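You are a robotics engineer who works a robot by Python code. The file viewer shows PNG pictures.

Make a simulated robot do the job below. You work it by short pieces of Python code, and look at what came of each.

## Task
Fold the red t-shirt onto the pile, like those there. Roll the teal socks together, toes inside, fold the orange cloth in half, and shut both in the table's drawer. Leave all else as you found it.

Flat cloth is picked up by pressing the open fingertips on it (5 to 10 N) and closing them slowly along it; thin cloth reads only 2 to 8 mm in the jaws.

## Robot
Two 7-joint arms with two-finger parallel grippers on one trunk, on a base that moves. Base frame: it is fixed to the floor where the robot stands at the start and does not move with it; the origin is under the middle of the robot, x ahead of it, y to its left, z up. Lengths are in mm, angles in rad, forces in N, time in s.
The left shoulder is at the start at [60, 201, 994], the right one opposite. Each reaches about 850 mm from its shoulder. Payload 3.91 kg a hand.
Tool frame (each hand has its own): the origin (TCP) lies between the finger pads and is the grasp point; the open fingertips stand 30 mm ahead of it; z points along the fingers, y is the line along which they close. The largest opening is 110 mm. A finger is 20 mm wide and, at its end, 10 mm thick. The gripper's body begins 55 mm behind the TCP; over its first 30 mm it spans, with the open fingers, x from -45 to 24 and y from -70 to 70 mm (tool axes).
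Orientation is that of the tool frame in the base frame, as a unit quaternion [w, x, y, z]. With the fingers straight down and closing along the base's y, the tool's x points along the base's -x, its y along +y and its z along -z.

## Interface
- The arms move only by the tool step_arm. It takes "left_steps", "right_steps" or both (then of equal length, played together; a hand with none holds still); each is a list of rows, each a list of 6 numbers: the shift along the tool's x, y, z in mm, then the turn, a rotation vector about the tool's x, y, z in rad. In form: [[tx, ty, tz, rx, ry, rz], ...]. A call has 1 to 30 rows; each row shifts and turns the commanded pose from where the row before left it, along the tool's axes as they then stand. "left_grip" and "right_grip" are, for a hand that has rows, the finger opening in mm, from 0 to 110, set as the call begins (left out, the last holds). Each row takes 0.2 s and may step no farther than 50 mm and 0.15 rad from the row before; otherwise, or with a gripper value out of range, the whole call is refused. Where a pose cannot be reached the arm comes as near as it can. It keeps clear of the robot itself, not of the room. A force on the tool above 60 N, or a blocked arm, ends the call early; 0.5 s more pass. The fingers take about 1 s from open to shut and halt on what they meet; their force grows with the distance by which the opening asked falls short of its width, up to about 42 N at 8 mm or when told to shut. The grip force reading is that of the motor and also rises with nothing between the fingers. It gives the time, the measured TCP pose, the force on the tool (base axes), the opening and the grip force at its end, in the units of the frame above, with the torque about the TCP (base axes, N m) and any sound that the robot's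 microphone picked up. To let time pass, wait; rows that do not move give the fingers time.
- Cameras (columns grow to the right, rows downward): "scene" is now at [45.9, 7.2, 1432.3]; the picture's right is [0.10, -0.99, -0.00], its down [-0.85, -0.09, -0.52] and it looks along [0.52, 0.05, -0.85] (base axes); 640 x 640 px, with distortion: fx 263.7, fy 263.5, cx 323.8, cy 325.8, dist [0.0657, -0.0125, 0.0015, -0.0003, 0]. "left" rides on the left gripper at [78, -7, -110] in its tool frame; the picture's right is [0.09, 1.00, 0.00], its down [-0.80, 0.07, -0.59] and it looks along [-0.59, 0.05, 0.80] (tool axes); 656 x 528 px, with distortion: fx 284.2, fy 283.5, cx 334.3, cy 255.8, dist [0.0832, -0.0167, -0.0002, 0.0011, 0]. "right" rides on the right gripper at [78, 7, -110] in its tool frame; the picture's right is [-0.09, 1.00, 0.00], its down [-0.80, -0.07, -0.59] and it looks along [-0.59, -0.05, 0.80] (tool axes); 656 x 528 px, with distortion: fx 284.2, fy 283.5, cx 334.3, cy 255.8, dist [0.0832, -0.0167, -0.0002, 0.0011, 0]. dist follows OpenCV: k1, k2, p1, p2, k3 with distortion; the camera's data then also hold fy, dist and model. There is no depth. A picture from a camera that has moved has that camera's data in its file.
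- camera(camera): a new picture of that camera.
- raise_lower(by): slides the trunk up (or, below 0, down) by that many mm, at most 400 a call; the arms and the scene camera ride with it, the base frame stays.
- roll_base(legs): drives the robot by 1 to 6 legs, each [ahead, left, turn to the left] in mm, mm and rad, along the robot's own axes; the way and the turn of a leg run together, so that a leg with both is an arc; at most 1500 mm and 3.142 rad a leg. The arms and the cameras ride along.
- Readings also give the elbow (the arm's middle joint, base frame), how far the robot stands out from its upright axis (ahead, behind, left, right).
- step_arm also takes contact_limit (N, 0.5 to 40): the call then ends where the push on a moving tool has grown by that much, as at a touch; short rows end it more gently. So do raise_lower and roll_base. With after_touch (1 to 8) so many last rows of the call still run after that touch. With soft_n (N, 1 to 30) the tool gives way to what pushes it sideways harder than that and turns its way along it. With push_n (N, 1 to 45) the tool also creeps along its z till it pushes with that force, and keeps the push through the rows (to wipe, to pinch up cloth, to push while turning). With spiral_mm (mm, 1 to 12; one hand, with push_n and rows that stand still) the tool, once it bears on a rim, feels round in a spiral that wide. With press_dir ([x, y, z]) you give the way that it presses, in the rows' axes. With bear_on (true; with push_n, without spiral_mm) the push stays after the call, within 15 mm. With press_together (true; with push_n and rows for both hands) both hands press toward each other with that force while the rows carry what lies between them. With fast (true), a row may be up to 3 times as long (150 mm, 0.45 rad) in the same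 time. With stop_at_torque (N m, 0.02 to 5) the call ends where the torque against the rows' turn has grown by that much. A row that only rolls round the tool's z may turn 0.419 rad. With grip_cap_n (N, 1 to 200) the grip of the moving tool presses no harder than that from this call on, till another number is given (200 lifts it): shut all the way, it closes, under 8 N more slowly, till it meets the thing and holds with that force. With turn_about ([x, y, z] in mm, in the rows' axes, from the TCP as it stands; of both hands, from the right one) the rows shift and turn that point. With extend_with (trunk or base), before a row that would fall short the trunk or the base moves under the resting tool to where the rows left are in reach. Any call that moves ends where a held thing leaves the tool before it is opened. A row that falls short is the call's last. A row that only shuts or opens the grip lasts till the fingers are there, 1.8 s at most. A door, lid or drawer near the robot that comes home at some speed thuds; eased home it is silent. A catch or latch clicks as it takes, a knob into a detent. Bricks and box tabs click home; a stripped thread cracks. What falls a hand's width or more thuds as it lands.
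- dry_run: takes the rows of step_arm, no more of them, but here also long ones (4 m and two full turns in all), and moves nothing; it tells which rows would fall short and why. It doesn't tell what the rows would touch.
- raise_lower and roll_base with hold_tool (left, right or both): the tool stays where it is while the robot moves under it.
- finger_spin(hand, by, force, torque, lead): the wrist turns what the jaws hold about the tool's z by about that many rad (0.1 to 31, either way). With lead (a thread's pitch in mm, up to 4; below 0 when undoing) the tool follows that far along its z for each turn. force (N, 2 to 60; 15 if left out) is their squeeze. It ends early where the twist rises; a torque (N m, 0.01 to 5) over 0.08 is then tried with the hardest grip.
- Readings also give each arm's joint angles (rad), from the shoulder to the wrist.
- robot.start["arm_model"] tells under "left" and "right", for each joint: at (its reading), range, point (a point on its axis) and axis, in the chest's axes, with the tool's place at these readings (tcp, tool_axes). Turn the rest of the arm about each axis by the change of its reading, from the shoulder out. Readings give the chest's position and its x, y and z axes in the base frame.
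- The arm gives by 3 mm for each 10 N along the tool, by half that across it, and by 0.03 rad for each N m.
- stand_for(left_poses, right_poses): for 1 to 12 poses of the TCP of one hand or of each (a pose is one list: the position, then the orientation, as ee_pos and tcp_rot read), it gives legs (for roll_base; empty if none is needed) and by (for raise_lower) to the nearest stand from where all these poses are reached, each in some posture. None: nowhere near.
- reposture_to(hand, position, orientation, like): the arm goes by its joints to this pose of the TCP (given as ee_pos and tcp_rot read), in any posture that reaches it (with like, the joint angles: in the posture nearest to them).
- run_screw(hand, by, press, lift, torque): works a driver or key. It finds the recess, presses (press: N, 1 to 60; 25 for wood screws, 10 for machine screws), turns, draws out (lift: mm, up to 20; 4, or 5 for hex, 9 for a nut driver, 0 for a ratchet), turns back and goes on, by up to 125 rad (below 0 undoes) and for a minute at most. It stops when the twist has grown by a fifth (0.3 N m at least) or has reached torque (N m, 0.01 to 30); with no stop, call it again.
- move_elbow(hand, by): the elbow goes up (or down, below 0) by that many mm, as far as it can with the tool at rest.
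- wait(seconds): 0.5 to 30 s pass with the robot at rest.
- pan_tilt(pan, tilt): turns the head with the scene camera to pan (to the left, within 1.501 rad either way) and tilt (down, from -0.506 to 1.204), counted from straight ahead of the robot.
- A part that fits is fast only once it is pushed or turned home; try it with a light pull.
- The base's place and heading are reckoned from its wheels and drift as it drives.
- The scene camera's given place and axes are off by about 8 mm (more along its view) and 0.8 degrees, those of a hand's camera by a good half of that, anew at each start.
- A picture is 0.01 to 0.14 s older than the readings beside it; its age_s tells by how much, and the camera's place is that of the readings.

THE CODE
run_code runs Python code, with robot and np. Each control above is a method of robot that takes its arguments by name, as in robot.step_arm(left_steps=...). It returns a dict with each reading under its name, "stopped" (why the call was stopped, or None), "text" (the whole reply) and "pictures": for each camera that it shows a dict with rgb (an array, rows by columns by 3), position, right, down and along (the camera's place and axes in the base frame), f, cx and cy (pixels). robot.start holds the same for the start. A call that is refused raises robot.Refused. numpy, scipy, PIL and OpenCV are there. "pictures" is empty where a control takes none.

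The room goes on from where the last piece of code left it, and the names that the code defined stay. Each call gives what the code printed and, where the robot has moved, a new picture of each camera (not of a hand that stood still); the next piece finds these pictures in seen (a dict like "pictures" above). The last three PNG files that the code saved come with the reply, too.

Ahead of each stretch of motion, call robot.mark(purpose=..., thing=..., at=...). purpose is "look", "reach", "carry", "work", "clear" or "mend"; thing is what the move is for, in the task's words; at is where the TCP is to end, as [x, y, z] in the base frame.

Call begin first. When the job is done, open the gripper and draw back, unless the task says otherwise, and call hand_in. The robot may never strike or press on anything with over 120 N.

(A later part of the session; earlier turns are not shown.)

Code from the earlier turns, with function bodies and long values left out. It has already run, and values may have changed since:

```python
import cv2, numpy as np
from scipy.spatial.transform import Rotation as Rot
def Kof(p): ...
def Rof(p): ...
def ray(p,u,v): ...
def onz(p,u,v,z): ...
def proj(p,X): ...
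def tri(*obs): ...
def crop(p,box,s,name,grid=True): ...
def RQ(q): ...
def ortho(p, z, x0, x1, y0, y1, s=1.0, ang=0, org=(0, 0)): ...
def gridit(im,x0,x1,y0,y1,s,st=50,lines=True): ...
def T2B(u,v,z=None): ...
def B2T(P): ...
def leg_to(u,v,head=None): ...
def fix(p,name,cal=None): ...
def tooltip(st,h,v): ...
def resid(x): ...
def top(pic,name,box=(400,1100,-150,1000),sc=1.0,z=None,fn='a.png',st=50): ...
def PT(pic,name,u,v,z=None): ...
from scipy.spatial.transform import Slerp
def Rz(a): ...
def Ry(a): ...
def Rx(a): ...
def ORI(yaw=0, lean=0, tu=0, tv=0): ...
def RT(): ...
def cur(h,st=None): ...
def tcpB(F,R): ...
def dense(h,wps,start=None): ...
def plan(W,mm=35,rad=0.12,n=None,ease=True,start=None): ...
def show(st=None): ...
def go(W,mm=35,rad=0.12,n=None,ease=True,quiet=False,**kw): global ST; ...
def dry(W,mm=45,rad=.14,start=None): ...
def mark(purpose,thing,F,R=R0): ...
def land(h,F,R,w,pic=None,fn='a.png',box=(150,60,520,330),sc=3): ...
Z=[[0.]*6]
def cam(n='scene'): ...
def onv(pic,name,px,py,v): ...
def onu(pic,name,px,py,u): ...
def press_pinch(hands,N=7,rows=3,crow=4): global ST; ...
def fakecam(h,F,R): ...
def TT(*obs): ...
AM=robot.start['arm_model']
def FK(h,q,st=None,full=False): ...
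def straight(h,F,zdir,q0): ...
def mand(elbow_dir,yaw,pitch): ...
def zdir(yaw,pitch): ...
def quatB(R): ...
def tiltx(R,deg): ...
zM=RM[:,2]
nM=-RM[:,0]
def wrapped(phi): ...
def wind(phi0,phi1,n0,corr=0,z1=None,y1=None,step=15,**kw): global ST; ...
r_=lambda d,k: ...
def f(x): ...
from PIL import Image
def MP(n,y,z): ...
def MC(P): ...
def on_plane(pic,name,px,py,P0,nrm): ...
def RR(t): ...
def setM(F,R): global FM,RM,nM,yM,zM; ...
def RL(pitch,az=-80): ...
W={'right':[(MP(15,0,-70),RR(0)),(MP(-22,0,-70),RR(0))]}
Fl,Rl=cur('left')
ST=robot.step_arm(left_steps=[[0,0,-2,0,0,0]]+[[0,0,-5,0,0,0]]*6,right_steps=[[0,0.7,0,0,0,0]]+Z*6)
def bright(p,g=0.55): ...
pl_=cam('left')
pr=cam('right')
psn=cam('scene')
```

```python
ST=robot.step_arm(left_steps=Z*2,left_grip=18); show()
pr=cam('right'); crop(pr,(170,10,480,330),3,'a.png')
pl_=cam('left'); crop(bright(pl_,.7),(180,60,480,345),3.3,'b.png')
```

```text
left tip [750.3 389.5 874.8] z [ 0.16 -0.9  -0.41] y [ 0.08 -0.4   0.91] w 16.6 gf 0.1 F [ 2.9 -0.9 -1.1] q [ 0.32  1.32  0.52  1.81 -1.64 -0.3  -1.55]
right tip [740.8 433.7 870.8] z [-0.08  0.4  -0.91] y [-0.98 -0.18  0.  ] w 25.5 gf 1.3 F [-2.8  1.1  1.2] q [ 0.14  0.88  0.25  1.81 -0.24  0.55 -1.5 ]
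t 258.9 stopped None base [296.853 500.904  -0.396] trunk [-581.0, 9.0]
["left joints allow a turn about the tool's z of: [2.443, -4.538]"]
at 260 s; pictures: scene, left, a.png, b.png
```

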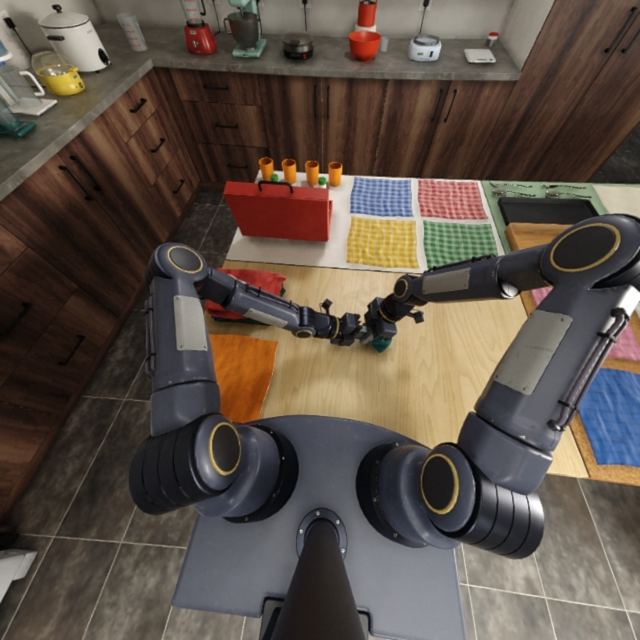

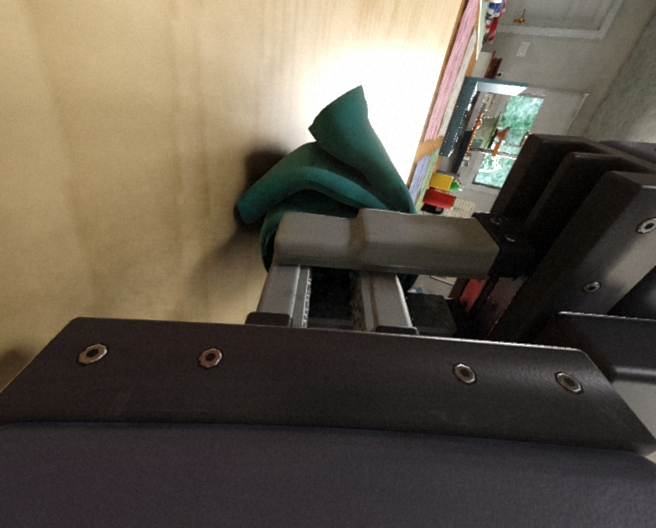

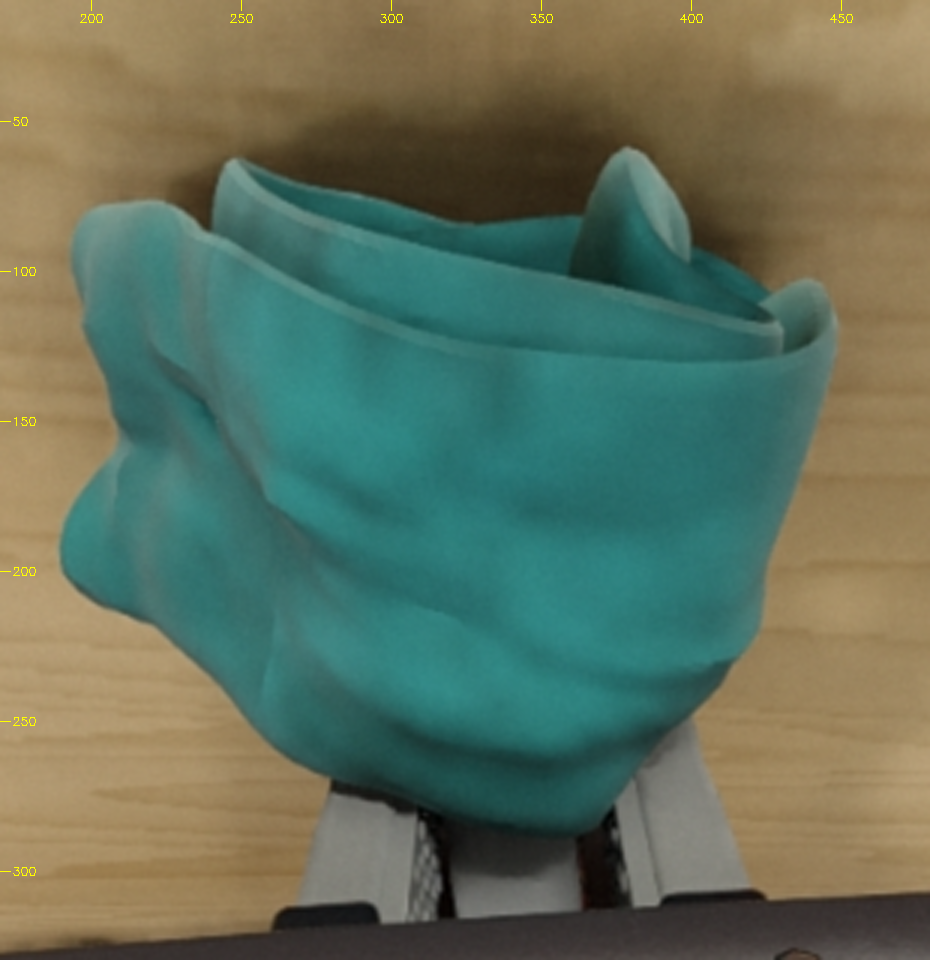

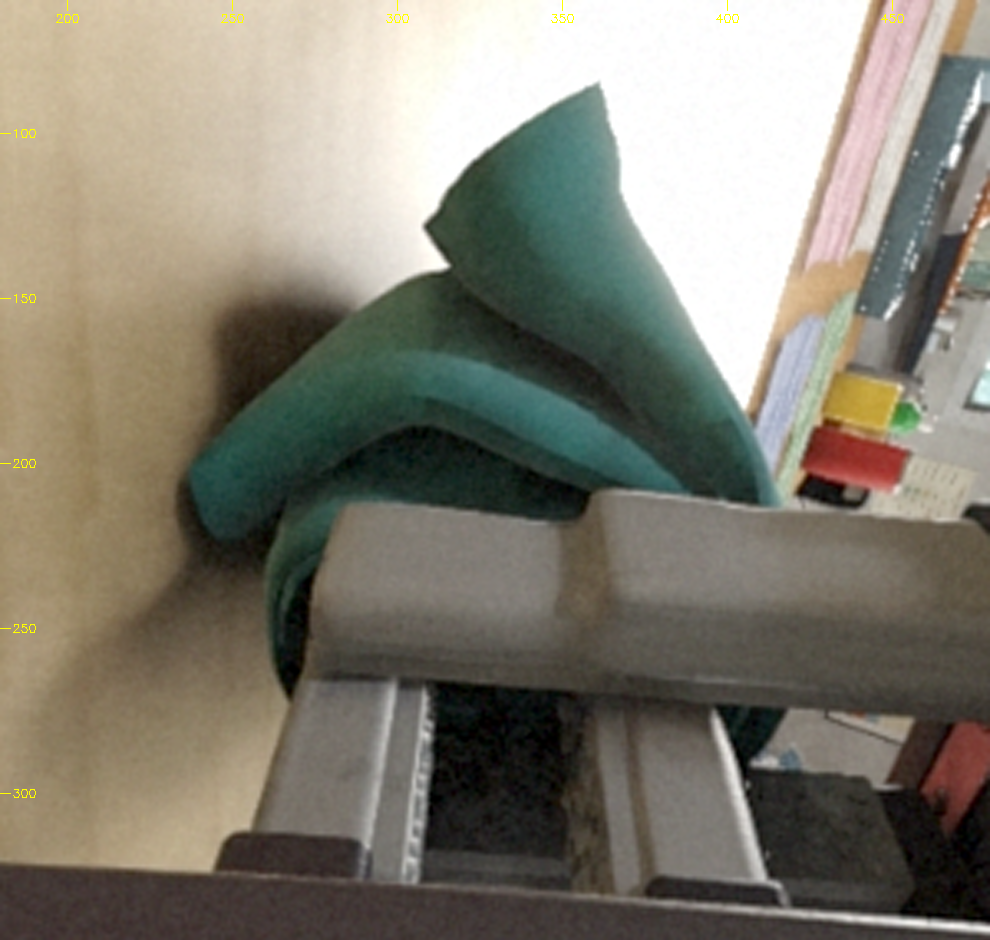

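```python
Fl,Rl=cur('left')
mark('work','teal socks',Fl-36*Rl[:,2],Rl)
ST=robot.step_arm(left_steps=[[0,0,-2,0,0,0]]+[[0,0,-4.25,0,0,0]]*8); show()
pr=cam('right'); crop(pr,(170,10,480,330),3,'a.png')
pl_=cam('left'); crop(bright(pl_,.7),(180,60,480,345),3.3,'b.png')
```

```text
left tip [743.9 422.9 890.3] z [ 0.16 -0.9  -0.4 ] y [ 0.07 -0.4   0.91] w 17.8 gf 0.1 F [-0.2 -0.1  0.5] q [ 0.37  1.23  0.48  1.88 -1.71 -0.36 -1.48]
right tip [742.  433.3 870.8] z [-0.07  0.4  -0.91] y [-0.98 -0.18  0.  ] w 28.1 gf 0.1 F [ 0.2  0.3 -0.3] q [ 0.14  0.88  0.25  1.81 -0.24  0.55 -1.5 ]
t 262.4 stopped None base [296.853 500.904  -0.396] trunk [-581.0, 9.0]
["left joints allow a turn about the tool's z of: [2.443, -4.363]"]
at 262 s; pictures: scene, left, a.png, b.png
```

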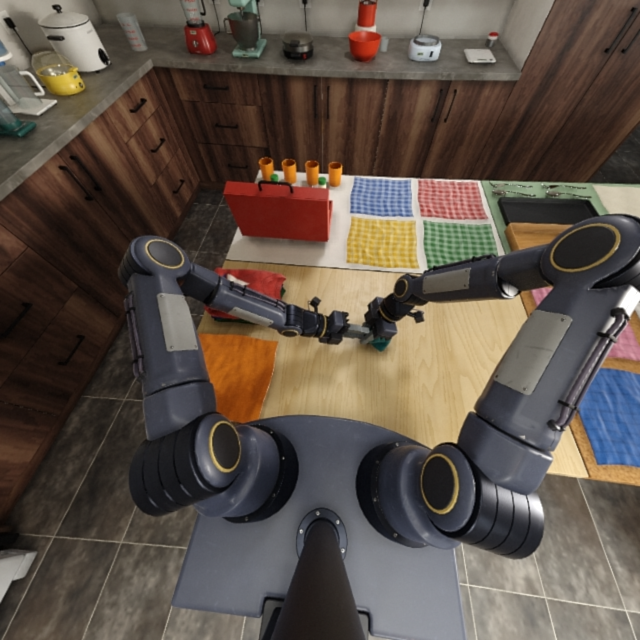

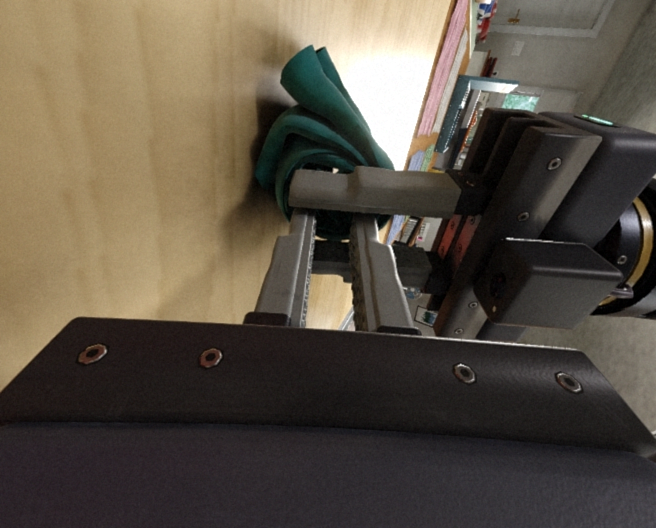

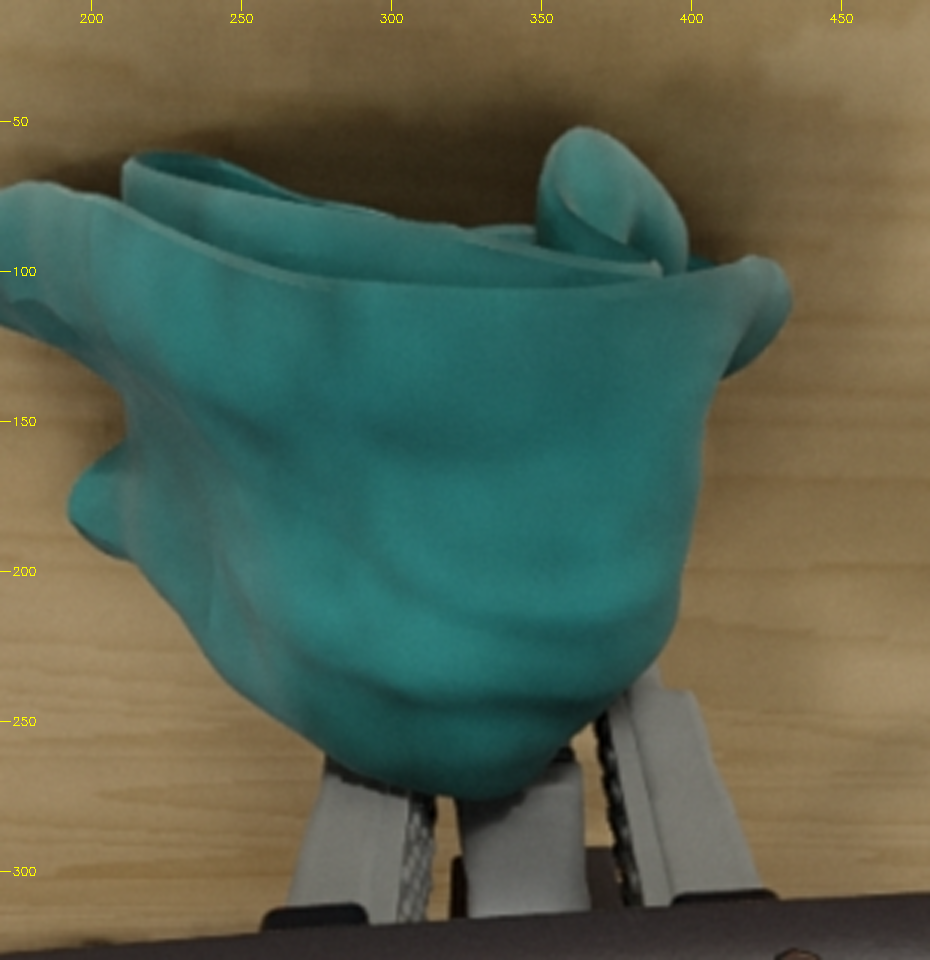

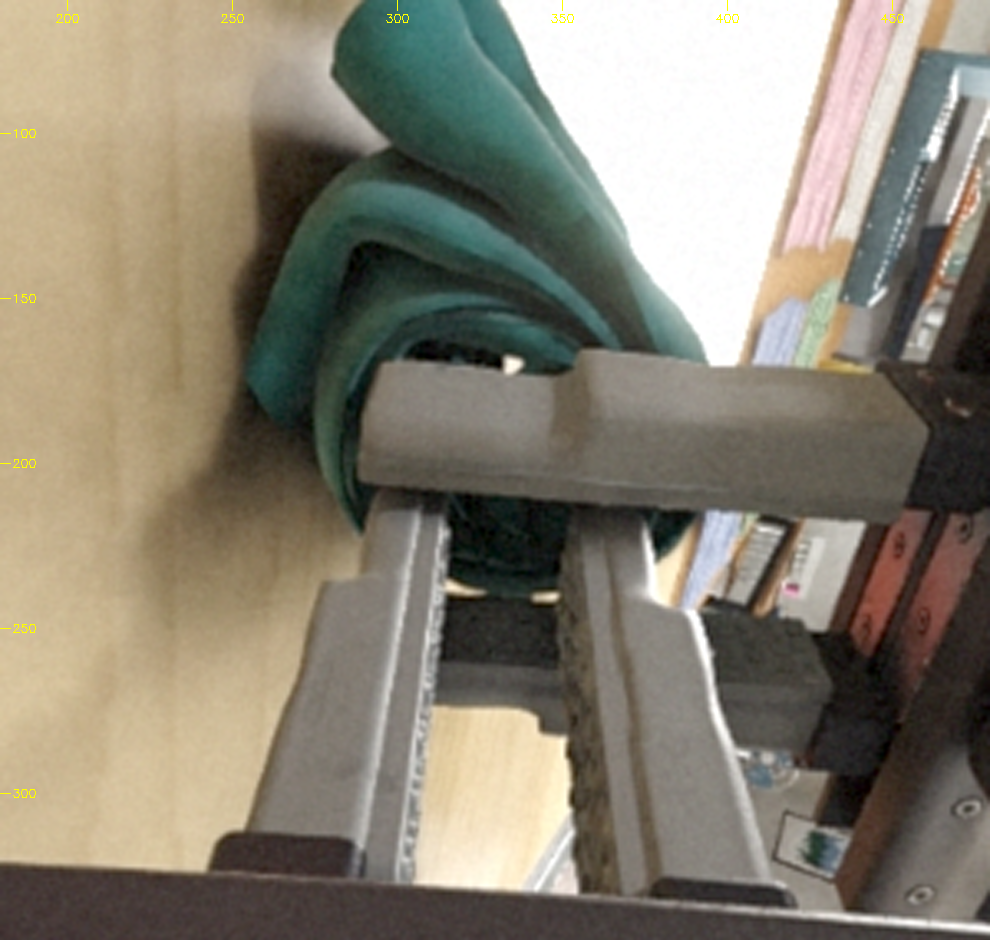

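```python
Image.fromarray(robot.start['pictures']['scene']['rgb']).resize((1100,1100),Image.BICUBIC).save('a.png')
for h in('left','right'): print(h,np.round(AM[h]['range'],2).tolist())
bu,bv=B2T(ST['robot x, y, heading'])[:2]
def shifted(W,base): 
    d=np.array([bu-base[0],bv-base[1],0]); return {h:[(np.array(F,float)+d,R) for F,R in w] for h,w in W.items()}
for base in [(150,620),(100,600),(50,560),(-80,330)]:
    for t0,t1 in [(50,50),(50,20),(70,60)]:
        W={'right':[((380,220,950),ORI(90,0,t0*.6)),((380,200,800),ORI(90,0,t0)),((430,200,748),ORI(90,0,t0)),((280,200,748),ORI(90,0,(t0+t1)/2)),((130,200,748),ORI(90,0,t1))]}
        print(base,t0,t1,end=' '); dry(shifted(W,base))
```

```text
left [[-2.25, 2.25], [-1.47, 2.06], [-2.57, 2.57], [0.03, 2.65], [-2.86, 2.86], [-2.01, 2.01], [-3.0, 3.0]]
right [[-2.25, 2.25], [-1.47, 2.06], [-2.57, 2.57], [0.03, 2.65], [-2.86, 2.86], [-2.01, 2.01], [-3.0, 3.0]]
(150, 620) 50 50 23 right hand would fall short: row 11, 12, 13, 14, 15, 16, 17, 18, 19, 20, 21, 22, 23 (row 11: joint 1, 2 at its end (1 is at the shoulder); short by 6.0 mm and 0.017 rad; another posture of the arm reaches the last pose; with extend_with the robot looks for a place from which the rows are in reach)
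(150, 620) 50 20 23 right hand would fall short: row 11, 12, 13, 14, 15, 18, 19, 20, 21, 22, 23 (row 11: joint 1, 2 at its end (1 is at the shoulder); short by 4.0 mm and 0.017 rad; another posture of the arm reaches the last pose; with extend_with the robot looks for a place from which the rows are in reach)
(150, 620) 70 60 24 right hand would fall short: row 11, 12, 13, 14, 15, 16, 17, 19, 20, 21, 22, 23, 24 (row 11: joint 1, 2 at its end (1 is at the shoulder); short by 12.0 mm and 0.122 rad; another posture of the arm reaches the last pose; with extend_with the robot looks for a place from which the rows are in reach)
(100, 600) 50 50 22 right hand would fall short: row 11, 12, 13, 14, 16, 17, 18, 19, 20, 21, 22 (row 11: joint 1, 2 at its end (1 is at the shoulder); short by 12.0 mm and 0.017 rad; another posture of the arm reaches the last pose; with extend_with the robot looks for a place from which the rows are in reach)
(100, 600) 50 20 22 every row is in reach
(100, 600) 70 60 23 right hand would fall short: row 11, 12, 13, 14, 15, 16, 17, 18, 19, 20, 21, 22, 23 (row 11: joint 1, 2 at its end (1 is at the shoulder); short by 31.0 mm and 0.105 rad; another posture of the arm reaches the last pose; with extend_with the robot looks for a place from which the rows are in reach)
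(50, 560) 50 50 21 every row is in reach
(50, 560) 50 20 21 every row is in reach
(50, 560) 70 60 22 every row is in reach
(-80, 330) 50 50 19 right hand would fall short: row 15, 16, 17, 18, 19 (row 15: the arm would meet the robot's body; short by 43.0 mm and 0.0 rad; the last pose is in reach with the trunk moved by -400.0 mm; with extend_with the robot looks for a place from which the rows are in reach)
(-80, 330) 50 20 19 right hand would fall short: row 16, 17, 18, 19 (row 16: the arm would meet the robot's body; short by 37.0 mm and 0.07 rad; the last pose is in reach with the trunk moved by -300.0 mm; with extend_with the robot looks for a place from which the rows are in reach)
(-80, 330) 70 60 20 right hand would fall short: row 15, 16, 17, 18, 19, 20 (row 15: the arm would meet the robot's body; short by 11.0 mm and 0.0 rad; the last pose is in reach with the trunk moved by -450.0 mm; with extend_with the robot looks for a place from which the rows are in reach)
at 262 s; pictures: scene, a.png
```

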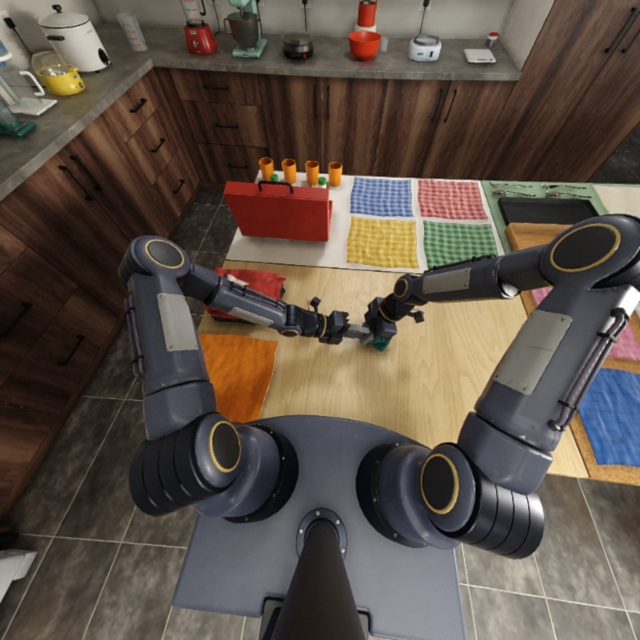

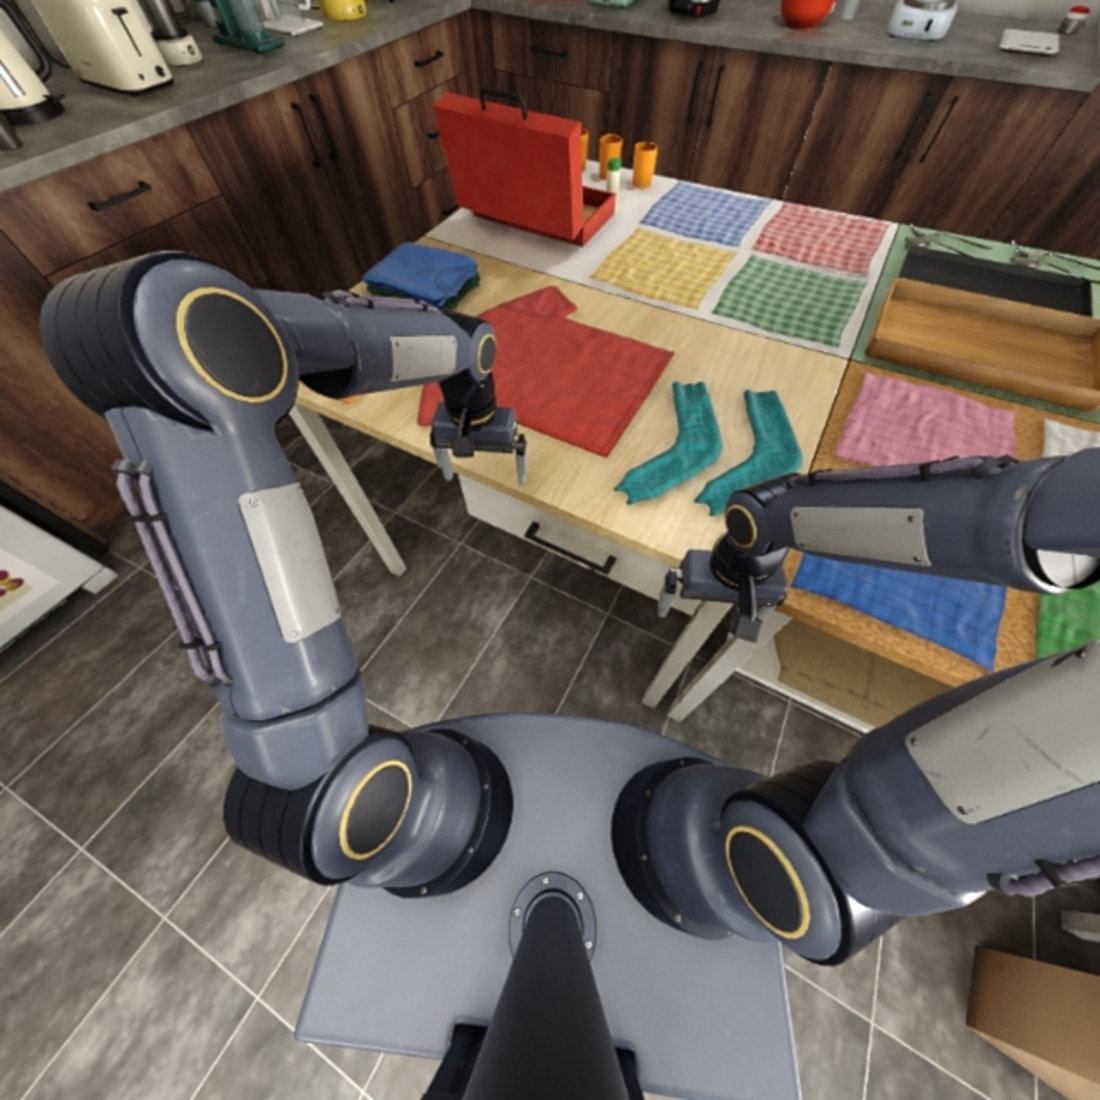

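```python
Fl,Rl=cur('left'); Fr,Rr=cur('right')
W={'left':[(Fl-45*zM+[0,0,4],Rl),(Fl-85*zM+[0,0,25],Slerp([0,1],Rot.from_matrix([Rl,ORI(90)]))(0.2).as_matrix()),((740,600,985),Slerp([0,1],Rot.from_matrix([Rl,ORI(90)]))(0.6).as_matrix()),((760,720,1010),ORI(90))],
   'right':[(Fr-12*zM+nM*2,Rr),(Fr-16*zM+nM*35,Rr),((738,440,935),ORI(96,16)),((735,425,950),ORI(92,8))]}
dry(W)
```

```text
17 every row is in reach
at 262 s; pictures: scene
```

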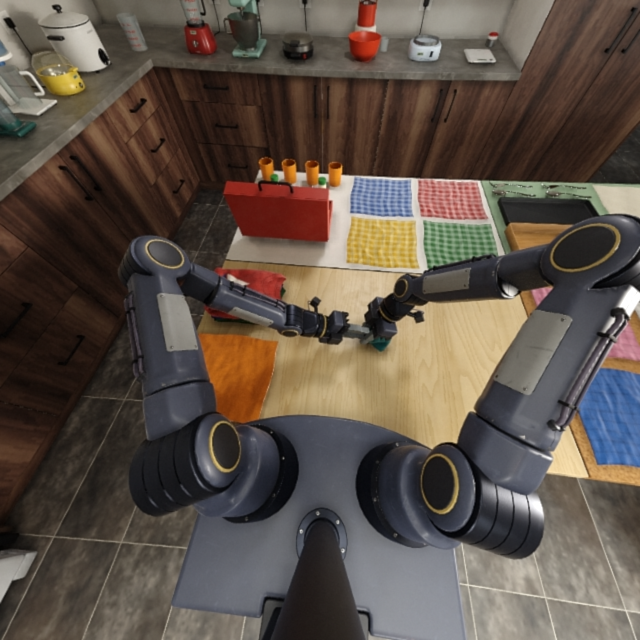

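```python
Wa={'left':[W['left'][0],(Fl-70*zM+[0,0,12],Slerp([0,1],Rot.from_matrix([Rl,ORI(90)]))(0.08).as_matrix())],'right':[(Fr-12*zM+nM*4,Rr),((738,440,945),ORI(96,14))]}
mark('clear','teal socks',*Wa['right'][-1])
go(Wa,mm=22)
pr=cam('right'); crop(pr,(190,20,470,260),3.5,'a.png')
pl_=cam('left'); crop(bright(pl_,.7),(200,0,450,220),4,'b.png')
psn=cam('scene'); crop(bright(psn,.8),(345,305,415,365),12,'c.png')
```

```text
left tip [732.9 485.7 931.5] z [ 0.08 -0.88 -0.47] y [-0.04 -0.47  0.88] w 17.8 gf 0.0 F [-0.2  0.   0.4] q [ 0.3   0.94  0.3   1.95 -2.04 -0.56 -1.17]
right tip [737.3 440.2 944.8] z [-0.02  0.24 -0.97] y [-0.99 -0.1   0.  ] w 28.1 gf 0.0 F [ 0.4  0.1 -0.4] q [-0.14  0.69  0.12  1.85 -0.28  0.68 -1.21]
t 264.4 stopped None base [296.853 500.904  -0.396] trunk [-581.0, 9.0]
["left joints allow a turn about the tool's z of: [2.443, -4.189]", "right joints allow a turn about the tool's z of: [5.236, -2.443]"]
at 265 s; pictures: scene, right, left, a.png, b.png, c.png
```

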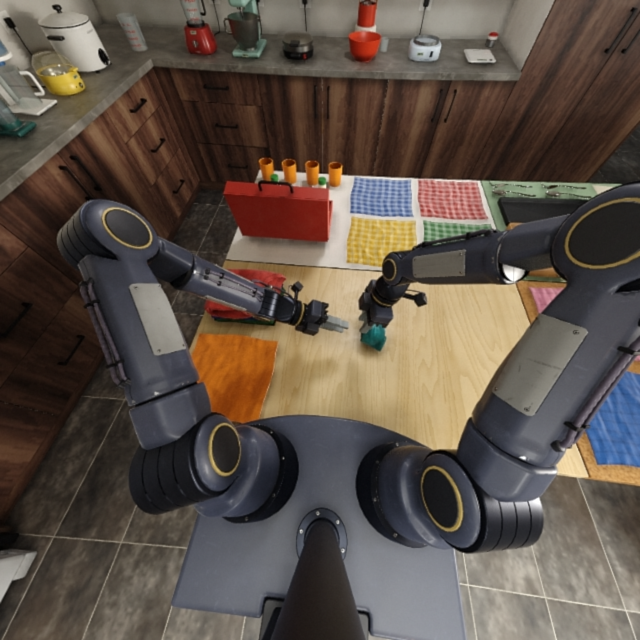

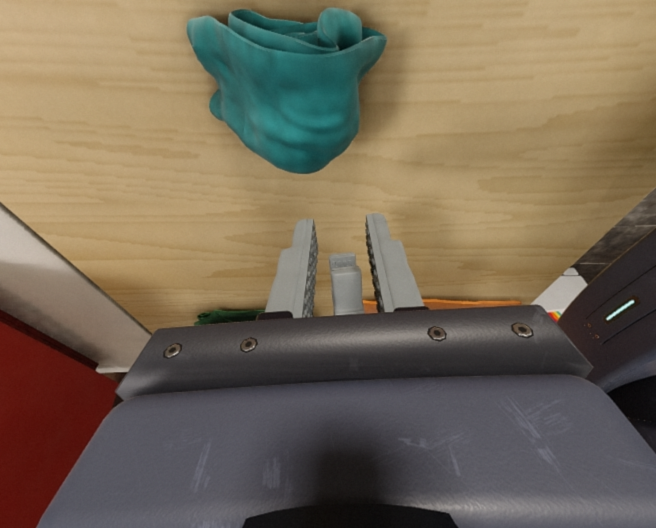

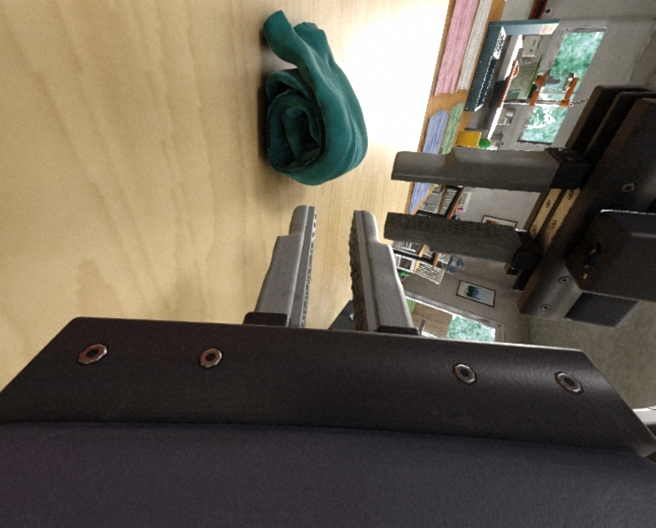

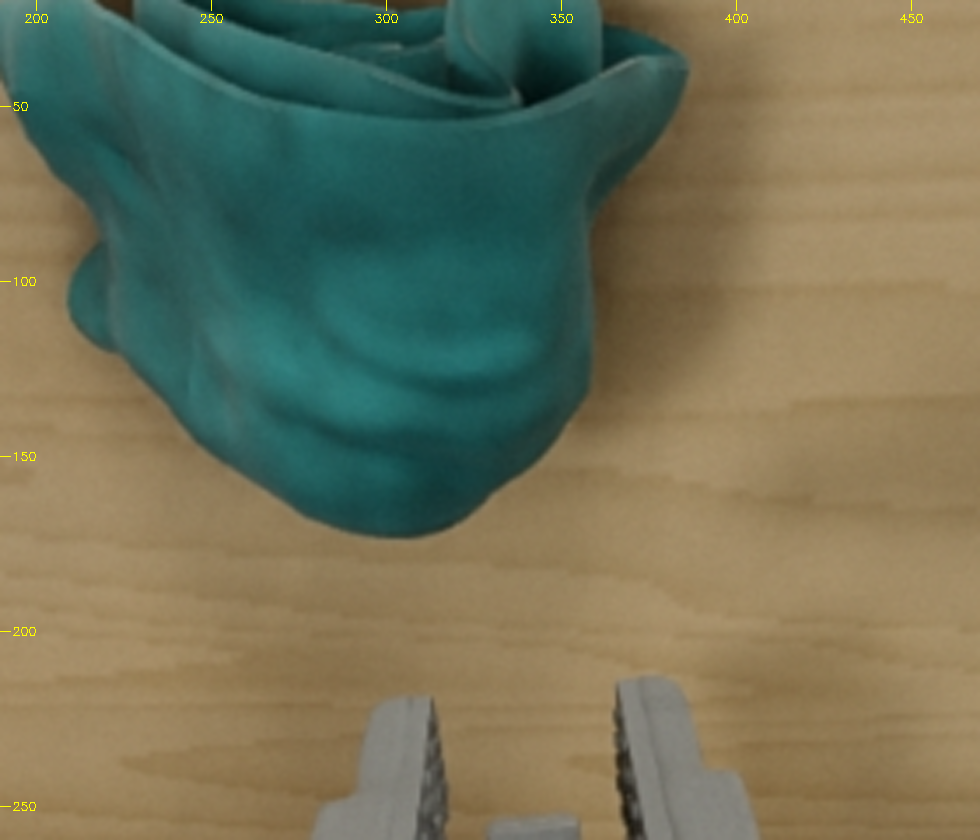

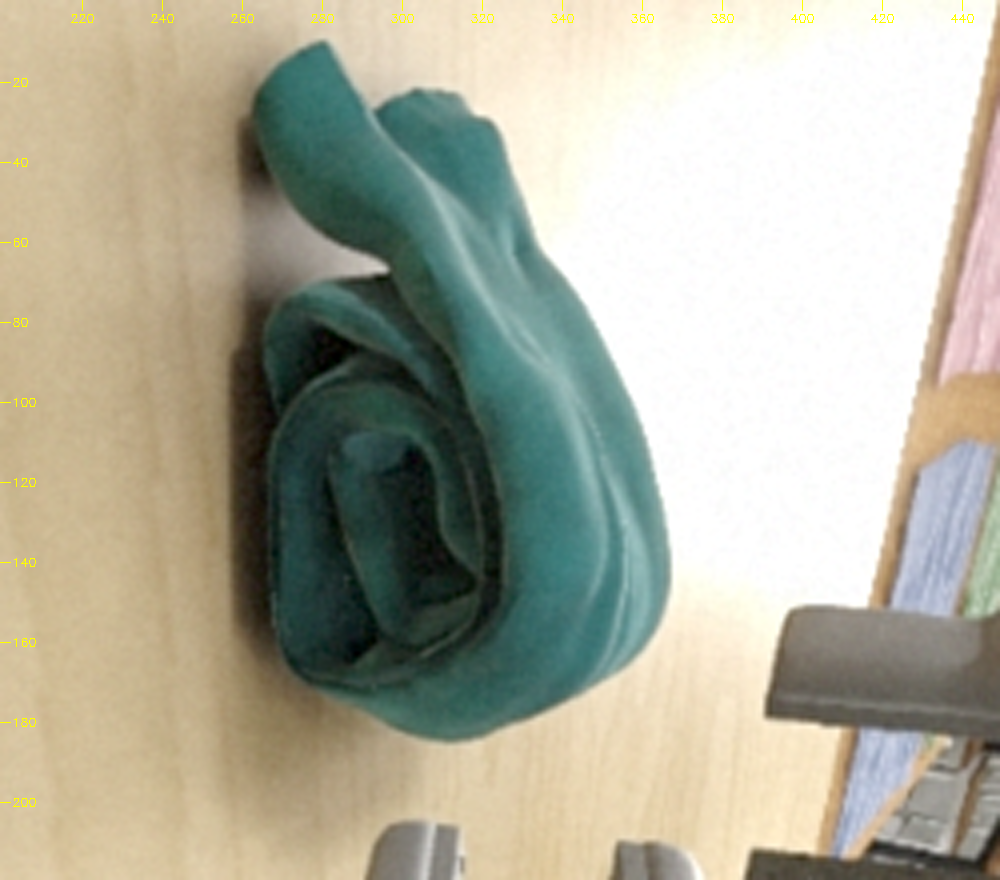

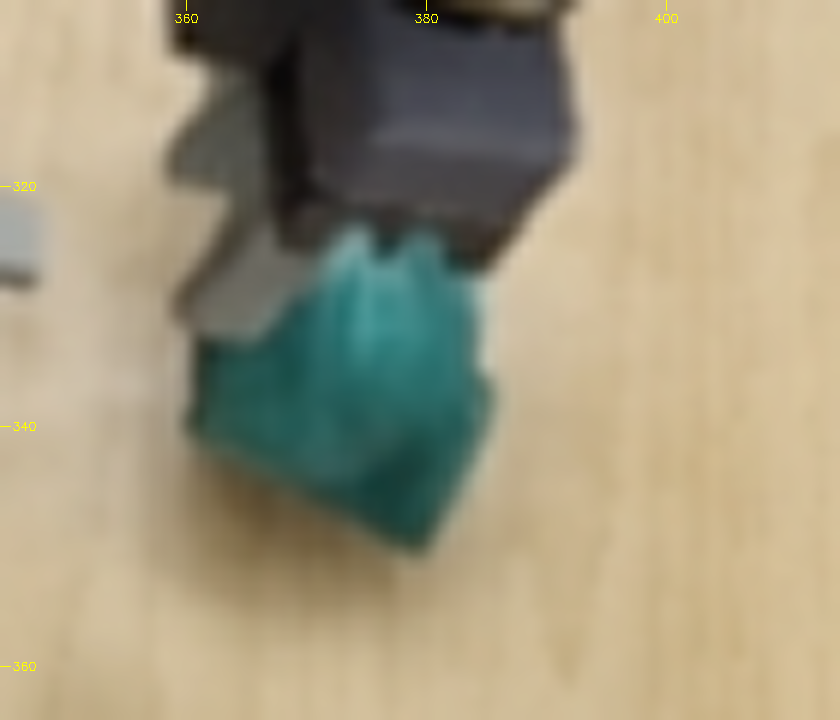

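```python
roll_pics=(pr,pl_,psn)
for nm,px,z in [('cuff front corner',(187,22),850),('cuff rear corner',(209,107),848),('near side rear',(358,130),865),('near side mid',(358,80),862),('heel',(386,38),860),('rear top',(305,173),885),('front top',(310,56),885),('inner far front',(229,12),860)]:
    print(nm,PT(pr,'right',*px,z=z))
for nm,px,z in [('cuff rear corner',(263,28),842),('rear bottom near',(270,165),843),('rear bottom far',(266,85),843),('near extreme',(312,185),865),('top',(367,140),890)]:
    print('L',nm,PT(pl_,'left',*px,z=z))
top(pr,'right',(680,880,300,480),4,z=865,fn='a.png',st=20)
S1=(85,580); dS=np.array([bu-S1[0],bv-S1[1],0])
Rl2=cur('left')[1]; sl=Slerp([0,1],Rot.from_matrix([Rl2,ORI(90)]))
W={'left':[((745,600,990),sl(0.5).as_matrix()),(np.array((560,880,1000))+dS,ORI(90))],'right':[((690,330,990),ORI(92,5,10)),(np.array((340,205,930))+dS,ORI(90,0,30))]}
print(W['left'][-1][0],W['right'][-1][0]); dry(W)
```

```text
cuff front corner [823.2 368.3 850. ]
cuff rear corner [827.3 413.5 848. ]
near side rear [723.6 420.1 865. ]
near side mid [725.8 390.9 862. ]
heel [711.4 371.2 860. ]
rear top [761.1 440.7 885. ]
front top [753.6 372.4 885. ]
inner far front [796.2 361.4 860. ]
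L cuff rear corner [816.1 422.  842. ]
L rear bottom near [735.3 425.2 843. ]
L rear bottom far [787.1 423.9 843. ]
L near extreme [717.4 398.3 865. ]
L top [750.2 346.3 890. ]
[ 771.853  800.904 1000.   ] [551.853 125.904 930.   ]
15 every row is in reach
at 265 s; pictures: scene, a.png
```

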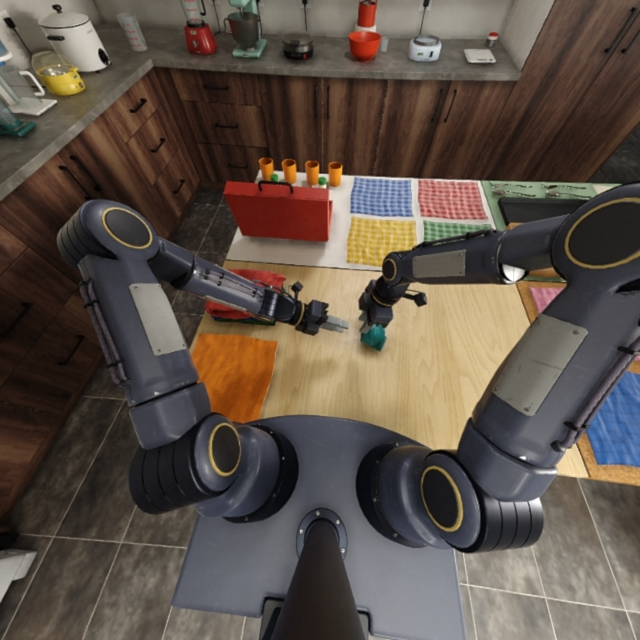

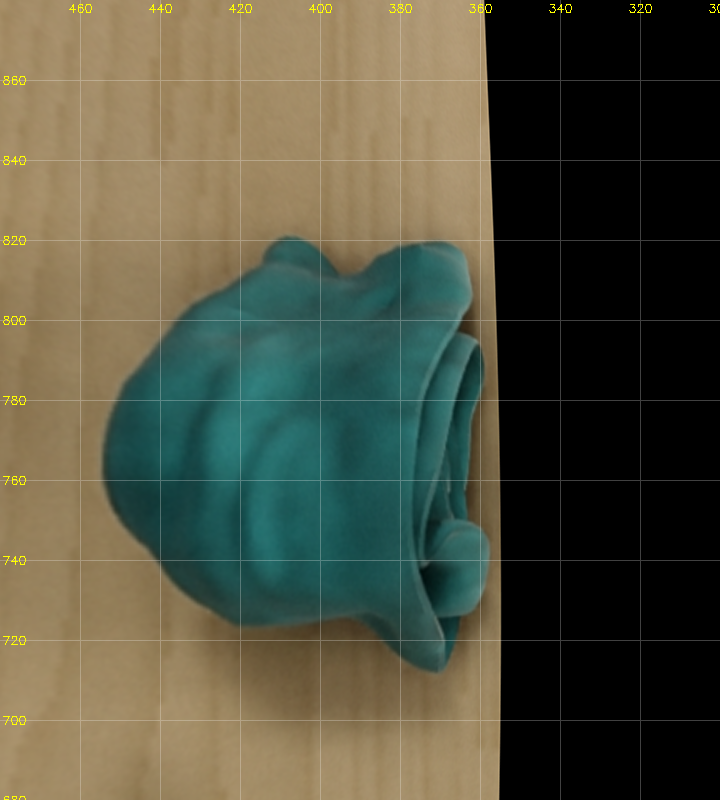

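```python
S1=(100,595); dS=np.array([bu-S1[0],bv-S1[1],0])
W={'left':[((745,600,990),sl(0.5).as_matrix()),(np.array((570,880,990))+dS,ORI(90))],'right':[((690,330,985),ORI(92,5,10)),(np.array((350,200,915))+dS,ORI(90,0,30))]}
robot.mark(purpose='reach',thing="table's drawer",at=tcpB((350,200,915),ORI(90,0,30)))
go(W,mm=42,rad=0.14,left_grip=50,right_grip=50,grip_cap_n=200)
ST=robot.roll_base(legs=[leg_to(*S1)]); show()
pr=cam('right'); pl_=cam('left'); psn=cam('scene')
```

```text
left tip [767.6 784.9 990.3] z [ 0.  0. -1.] y [-1. -0. -0.] w 49.6 gf 0.1 F [0.2 0.1 0.2] q [-0.56  0.7  -0.97  1.72 -2.86 -0.9  -2.  ]
right tip [547.3 105.1 913.7] z [ 0.5   0.   -0.86] y [-0.86 -0.   -0.5 ] w 50.0 gf 0.1 F [ 0.2  0.2 -0.2] q [ 1.23  0.21  0.    2.49 -1.41 -0.39 -1.4 ]
t 269.0 stopped None base [296.853 500.904  -0.396] trunk [-581.0, 9.0]
["left joints allow a turn about the tool's z of: [0.873, -5.585]", "right joints allow a turn about the tool's z of: [4.363, -1.571]"]
left tip [568.8 879.3 990.5] z [ 0.  0. -1.] y [-1. -0. -0.] w 49.6 gf 0.0 F [-0.   0.1  0.2] q [-0.56  0.7  -0.97  1.72 -2.86 -0.9  -1.99]
right tip [352.4 198.8 913.8] z [ 0.5   0.   -0.86] y [-0.86 -0.01 -0.5 ] w 50.0 gf 0.1 F [ 0.3  0.1 -0.2] q [ 1.23  0.21  0.    2.5  -1.41 -0.39 -1.4 ]
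t 271.1 stopped None base [103.549 596.29   -0.389] trunk [-581.0, 9.0]
at 271 s; pictures: scene, right, left
```

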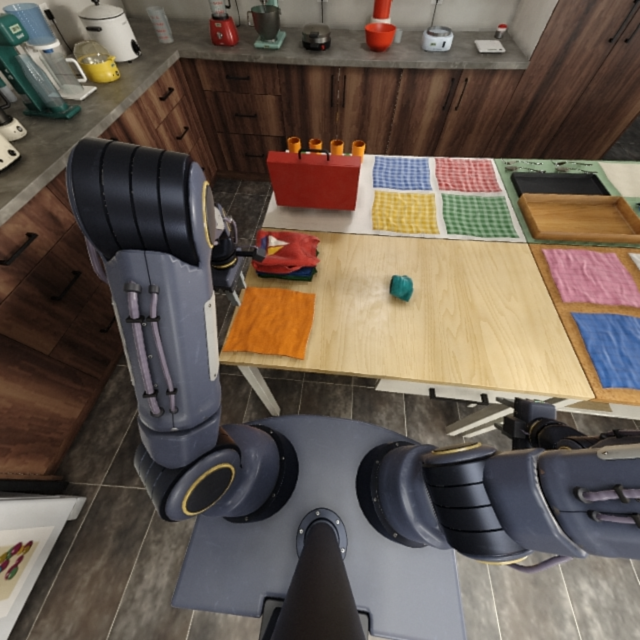

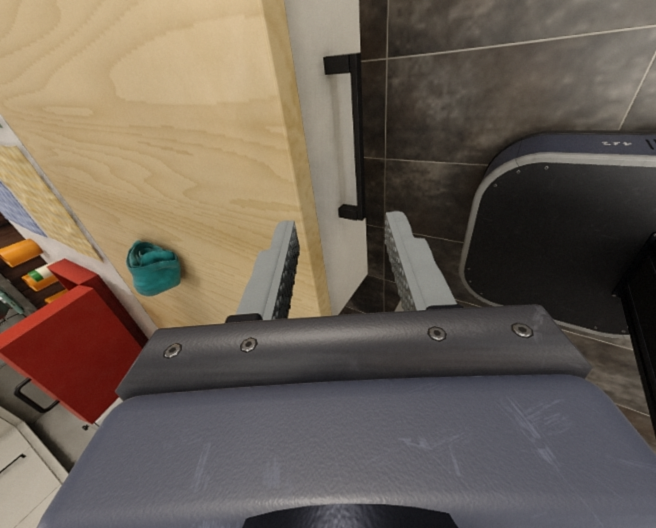

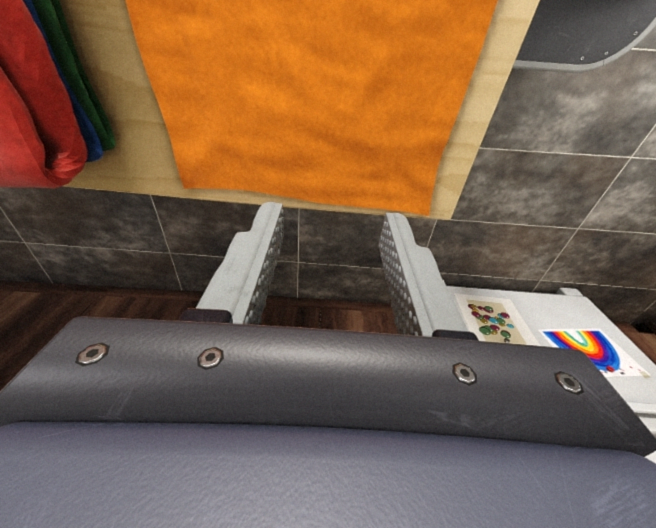

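```python
crop(bright(pr,.7),(290,30,400,240),4.5,'a.png')
crop(bright(psn,.7),(365,365,525,425),7,'b.png')
p0=robot.start['pictures']['scene']; crop(bright(p0,.7),(255,265,425,365),6,'c.png')
```

```text
at 271 s; pictures: a.png, b.png, c.png
```

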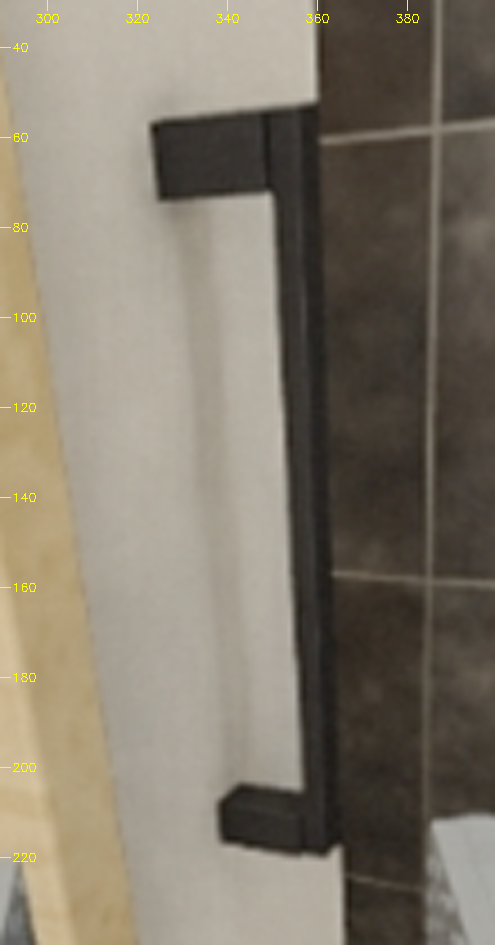

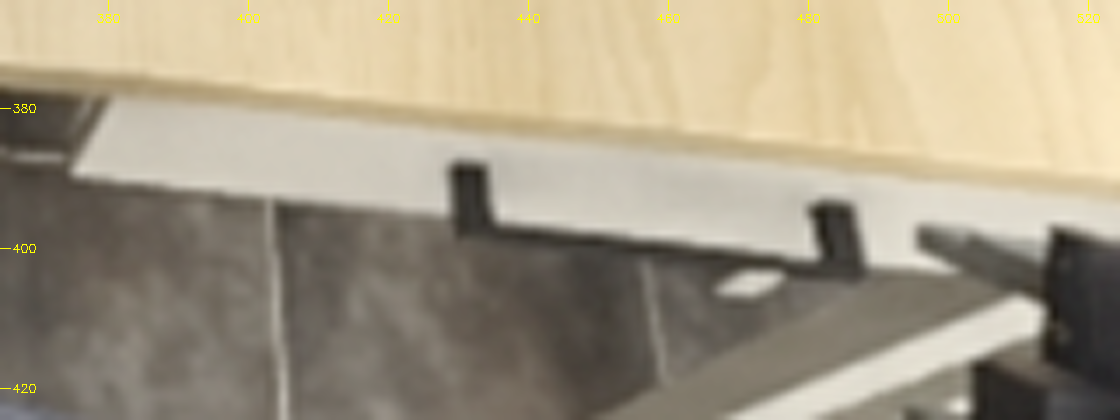

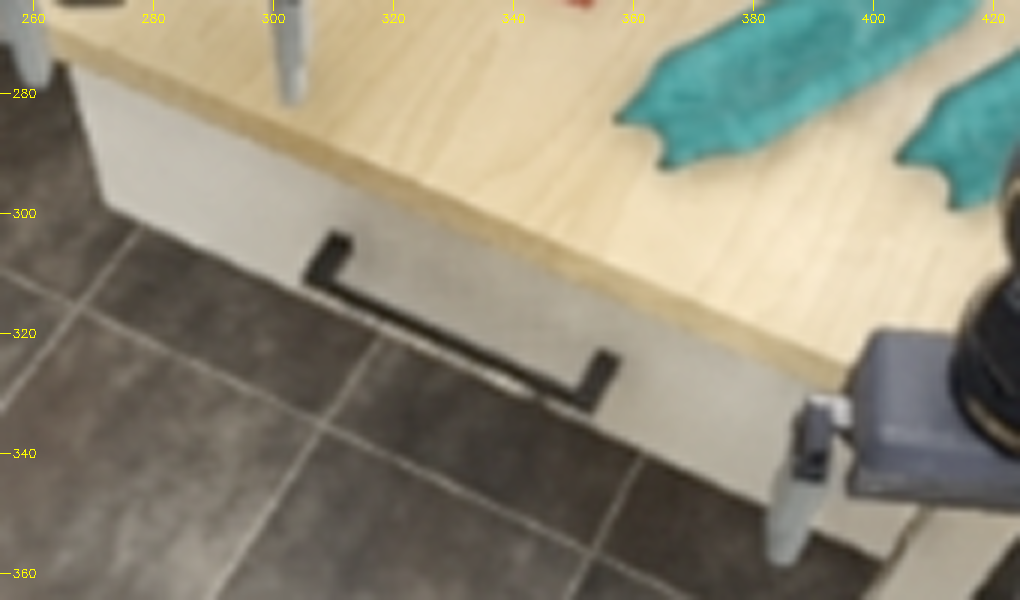

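```python
for nm,a,b in [('R root',(323,56.5),(486,393.7)),('R end',(356.5,53),(488,403.7)),('L root',(338.5,216.5),(428.5,388)),('L end',(362,219.5),(429.5,397.7)),('face bottom-left',(367,272),(374.5,389.7))]:
    print(nm,TT((pr,'right',*a),(psn,'scene',*b)))
for px in [(262,0),(285,130),(303,230)]: print('edge',PT(pr,'right',*px,z=840))
for z in (760,765,770,775):
    print(z,[PT(pr,'right',*px,z=z) for px in [(323,56.5),(356.5,53),(350.5,72),(338.5,216.5),(362,219.5),(357,205.5)]])
print(B2T(fix(pr,'right')['position']))
```

```text
R root (array([453.2, 124.5, 753.2]), [2.4, 2.4])
R end (array([422.5, 123.7, 748.6]), [0.8, 0.8])
L root (array([453.1, 294.5, 748.1]), [3.9, 3.9])
L end (array([422. , 294.1, 744.6]), [2.4, 2.4])
face bottom-left (array([453.1, 451.5, 668.2]), [3.2, 3.2])
edge [442.9  89.7 840. ]
edge [443.8 165.  840. ]
edge [444.1 260.1 840. ]
760 [array([451.7, 123.4, 760. ]), array([417.6, 123. , 760. ]), array([424.1, 135.9, 760. ]), array([450.1, 286.9, 760. ]), array([416.8, 284.5, 760. ]), array([422.8, 266.7, 760. ])]
765 [array([448.5, 123.2, 765. ]), array([415.1, 122.8, 765. ]), array([421.4, 135.5, 765. ]), array([446.9, 283.7, 765. ]), array([414.3, 281.3, 765. ]), array([420.2, 263.9, 765. ])]
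770 [array([445.3, 123. , 770. ]), array([412.5, 122.6, 770. ]), array([418.8, 135. , 770. ]), array([443.8, 280.5, 770. ]), array([411.8, 278.2, 770. ]), array([417.6, 261. , 770. ])]
775 [array([442.2, 122.8, 775. ]), array([410. , 122.4, 775. ]), array([416.1, 134.6, 775. ]), array([440.7, 277.3, 775. ]), array([409.2, 275. , 775. ]), array([414.9, 258.2, 775. ])]
[ 278.872  111.359 1033.262]
at 271 s; pictures: none, as the robot has not moved
```

```python
Bh=np.array([426,209,744.])
for t in (35,40,45,55,70):
    R=ORI(90,0,t); z=R[:,2]
    W={'right':[(Bh-50*z,R),(Bh+12*z,R),(Bh+12*z-[150,0,0],R),(Bh+12*z-[300,0,0],R)]}
    print(t,end=' '); dry(W,mm=30)
```

```text
35 18 every row is in reach
40 18 every row is in reach
45 18 every row is in reach
55 19 every row is in reach
70 20 every row is in reach
at 271 s; pictures: scene
```

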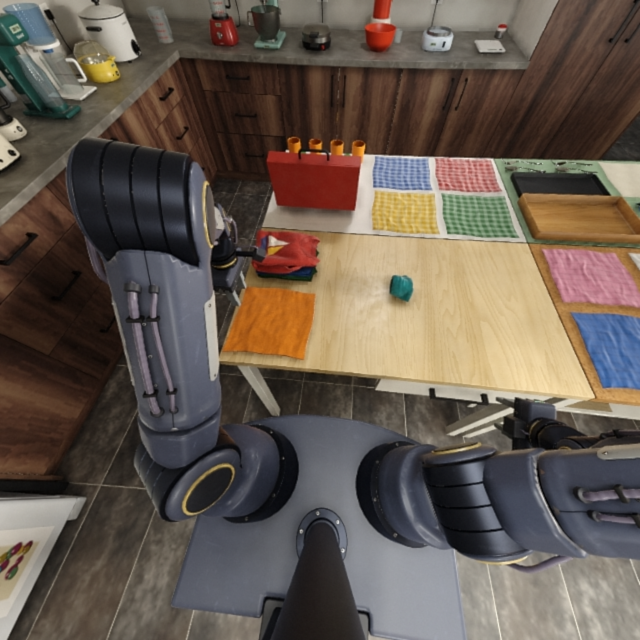

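```python
for z in (250,300,350): print(z,[PT(pr,'right',*px,z=z) for px in [(462,265),(560,135),(622,288),(656,240),(640,345)]])
pr1=pr
Rh=ORI(90,0,45); zh=Rh[:,2]
mark('reach',"table's drawer",Bh+12*zh,Rh)
go({'right':[(Bh-75*zh+[-8,0,25],ORI(90,0,40)),(Bh-28*zh,Rh)]},mm=32,right_grip=32)
pr=cam('right'); crop(bright(pr,.7),(240,0,440,320),3,'a.png')
```

```text
250 [array([335.3, 701.2, 250. ]), array([216.6, 318.2, 250. ]), array([ -4.2, 660.4, 250. ]), array([ -4.3, 522.9, 250. ]), array([-94.3, 821.6, 250. ])]
300 [array([331.7, 663.5, 300. ]), array([220.6, 305. , 300. ]), array([ 13.9, 625.4, 300. ]), array([ 13.8, 496.6, 300. ]), array([-70.5, 776.3, 300. ])]
350 [array([328.1, 625.9, 350. ]), array([224.5, 291.8, 350. ]), array([ 32. , 590.3, 350. ]), array([ 31.9, 470.4, 350. ]), array([-46.7, 730.9, 350. ])]
left tip [568.9 878.9 990.6] z [ 0.  0. -1.] y [-1. -0. -0.] w 49.6 gf 0.1 F [-0.1 -0.1  0.4] q [-0.56  0.7  -0.97  1.72 -2.86 -0.9  -1.99]
right tip [406.1 208.5 763.2] z [ 0.7  -0.   -0.71] y [-0.71  0.   -0.7 ] w 32.2 gf 0.1 F [0.1 0.1 0.1] q [ 1.24  1.01 -0.04  2.23 -0.87 -0.93 -2.12]
t 272.8 stopped None base [103.549 596.29   -0.389] trunk [-581.0, 9.0]
["right joints allow a turn about the tool's z of: [6.283, -2.269]"]
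at 273 s; pictures: scene, right, a.png
```

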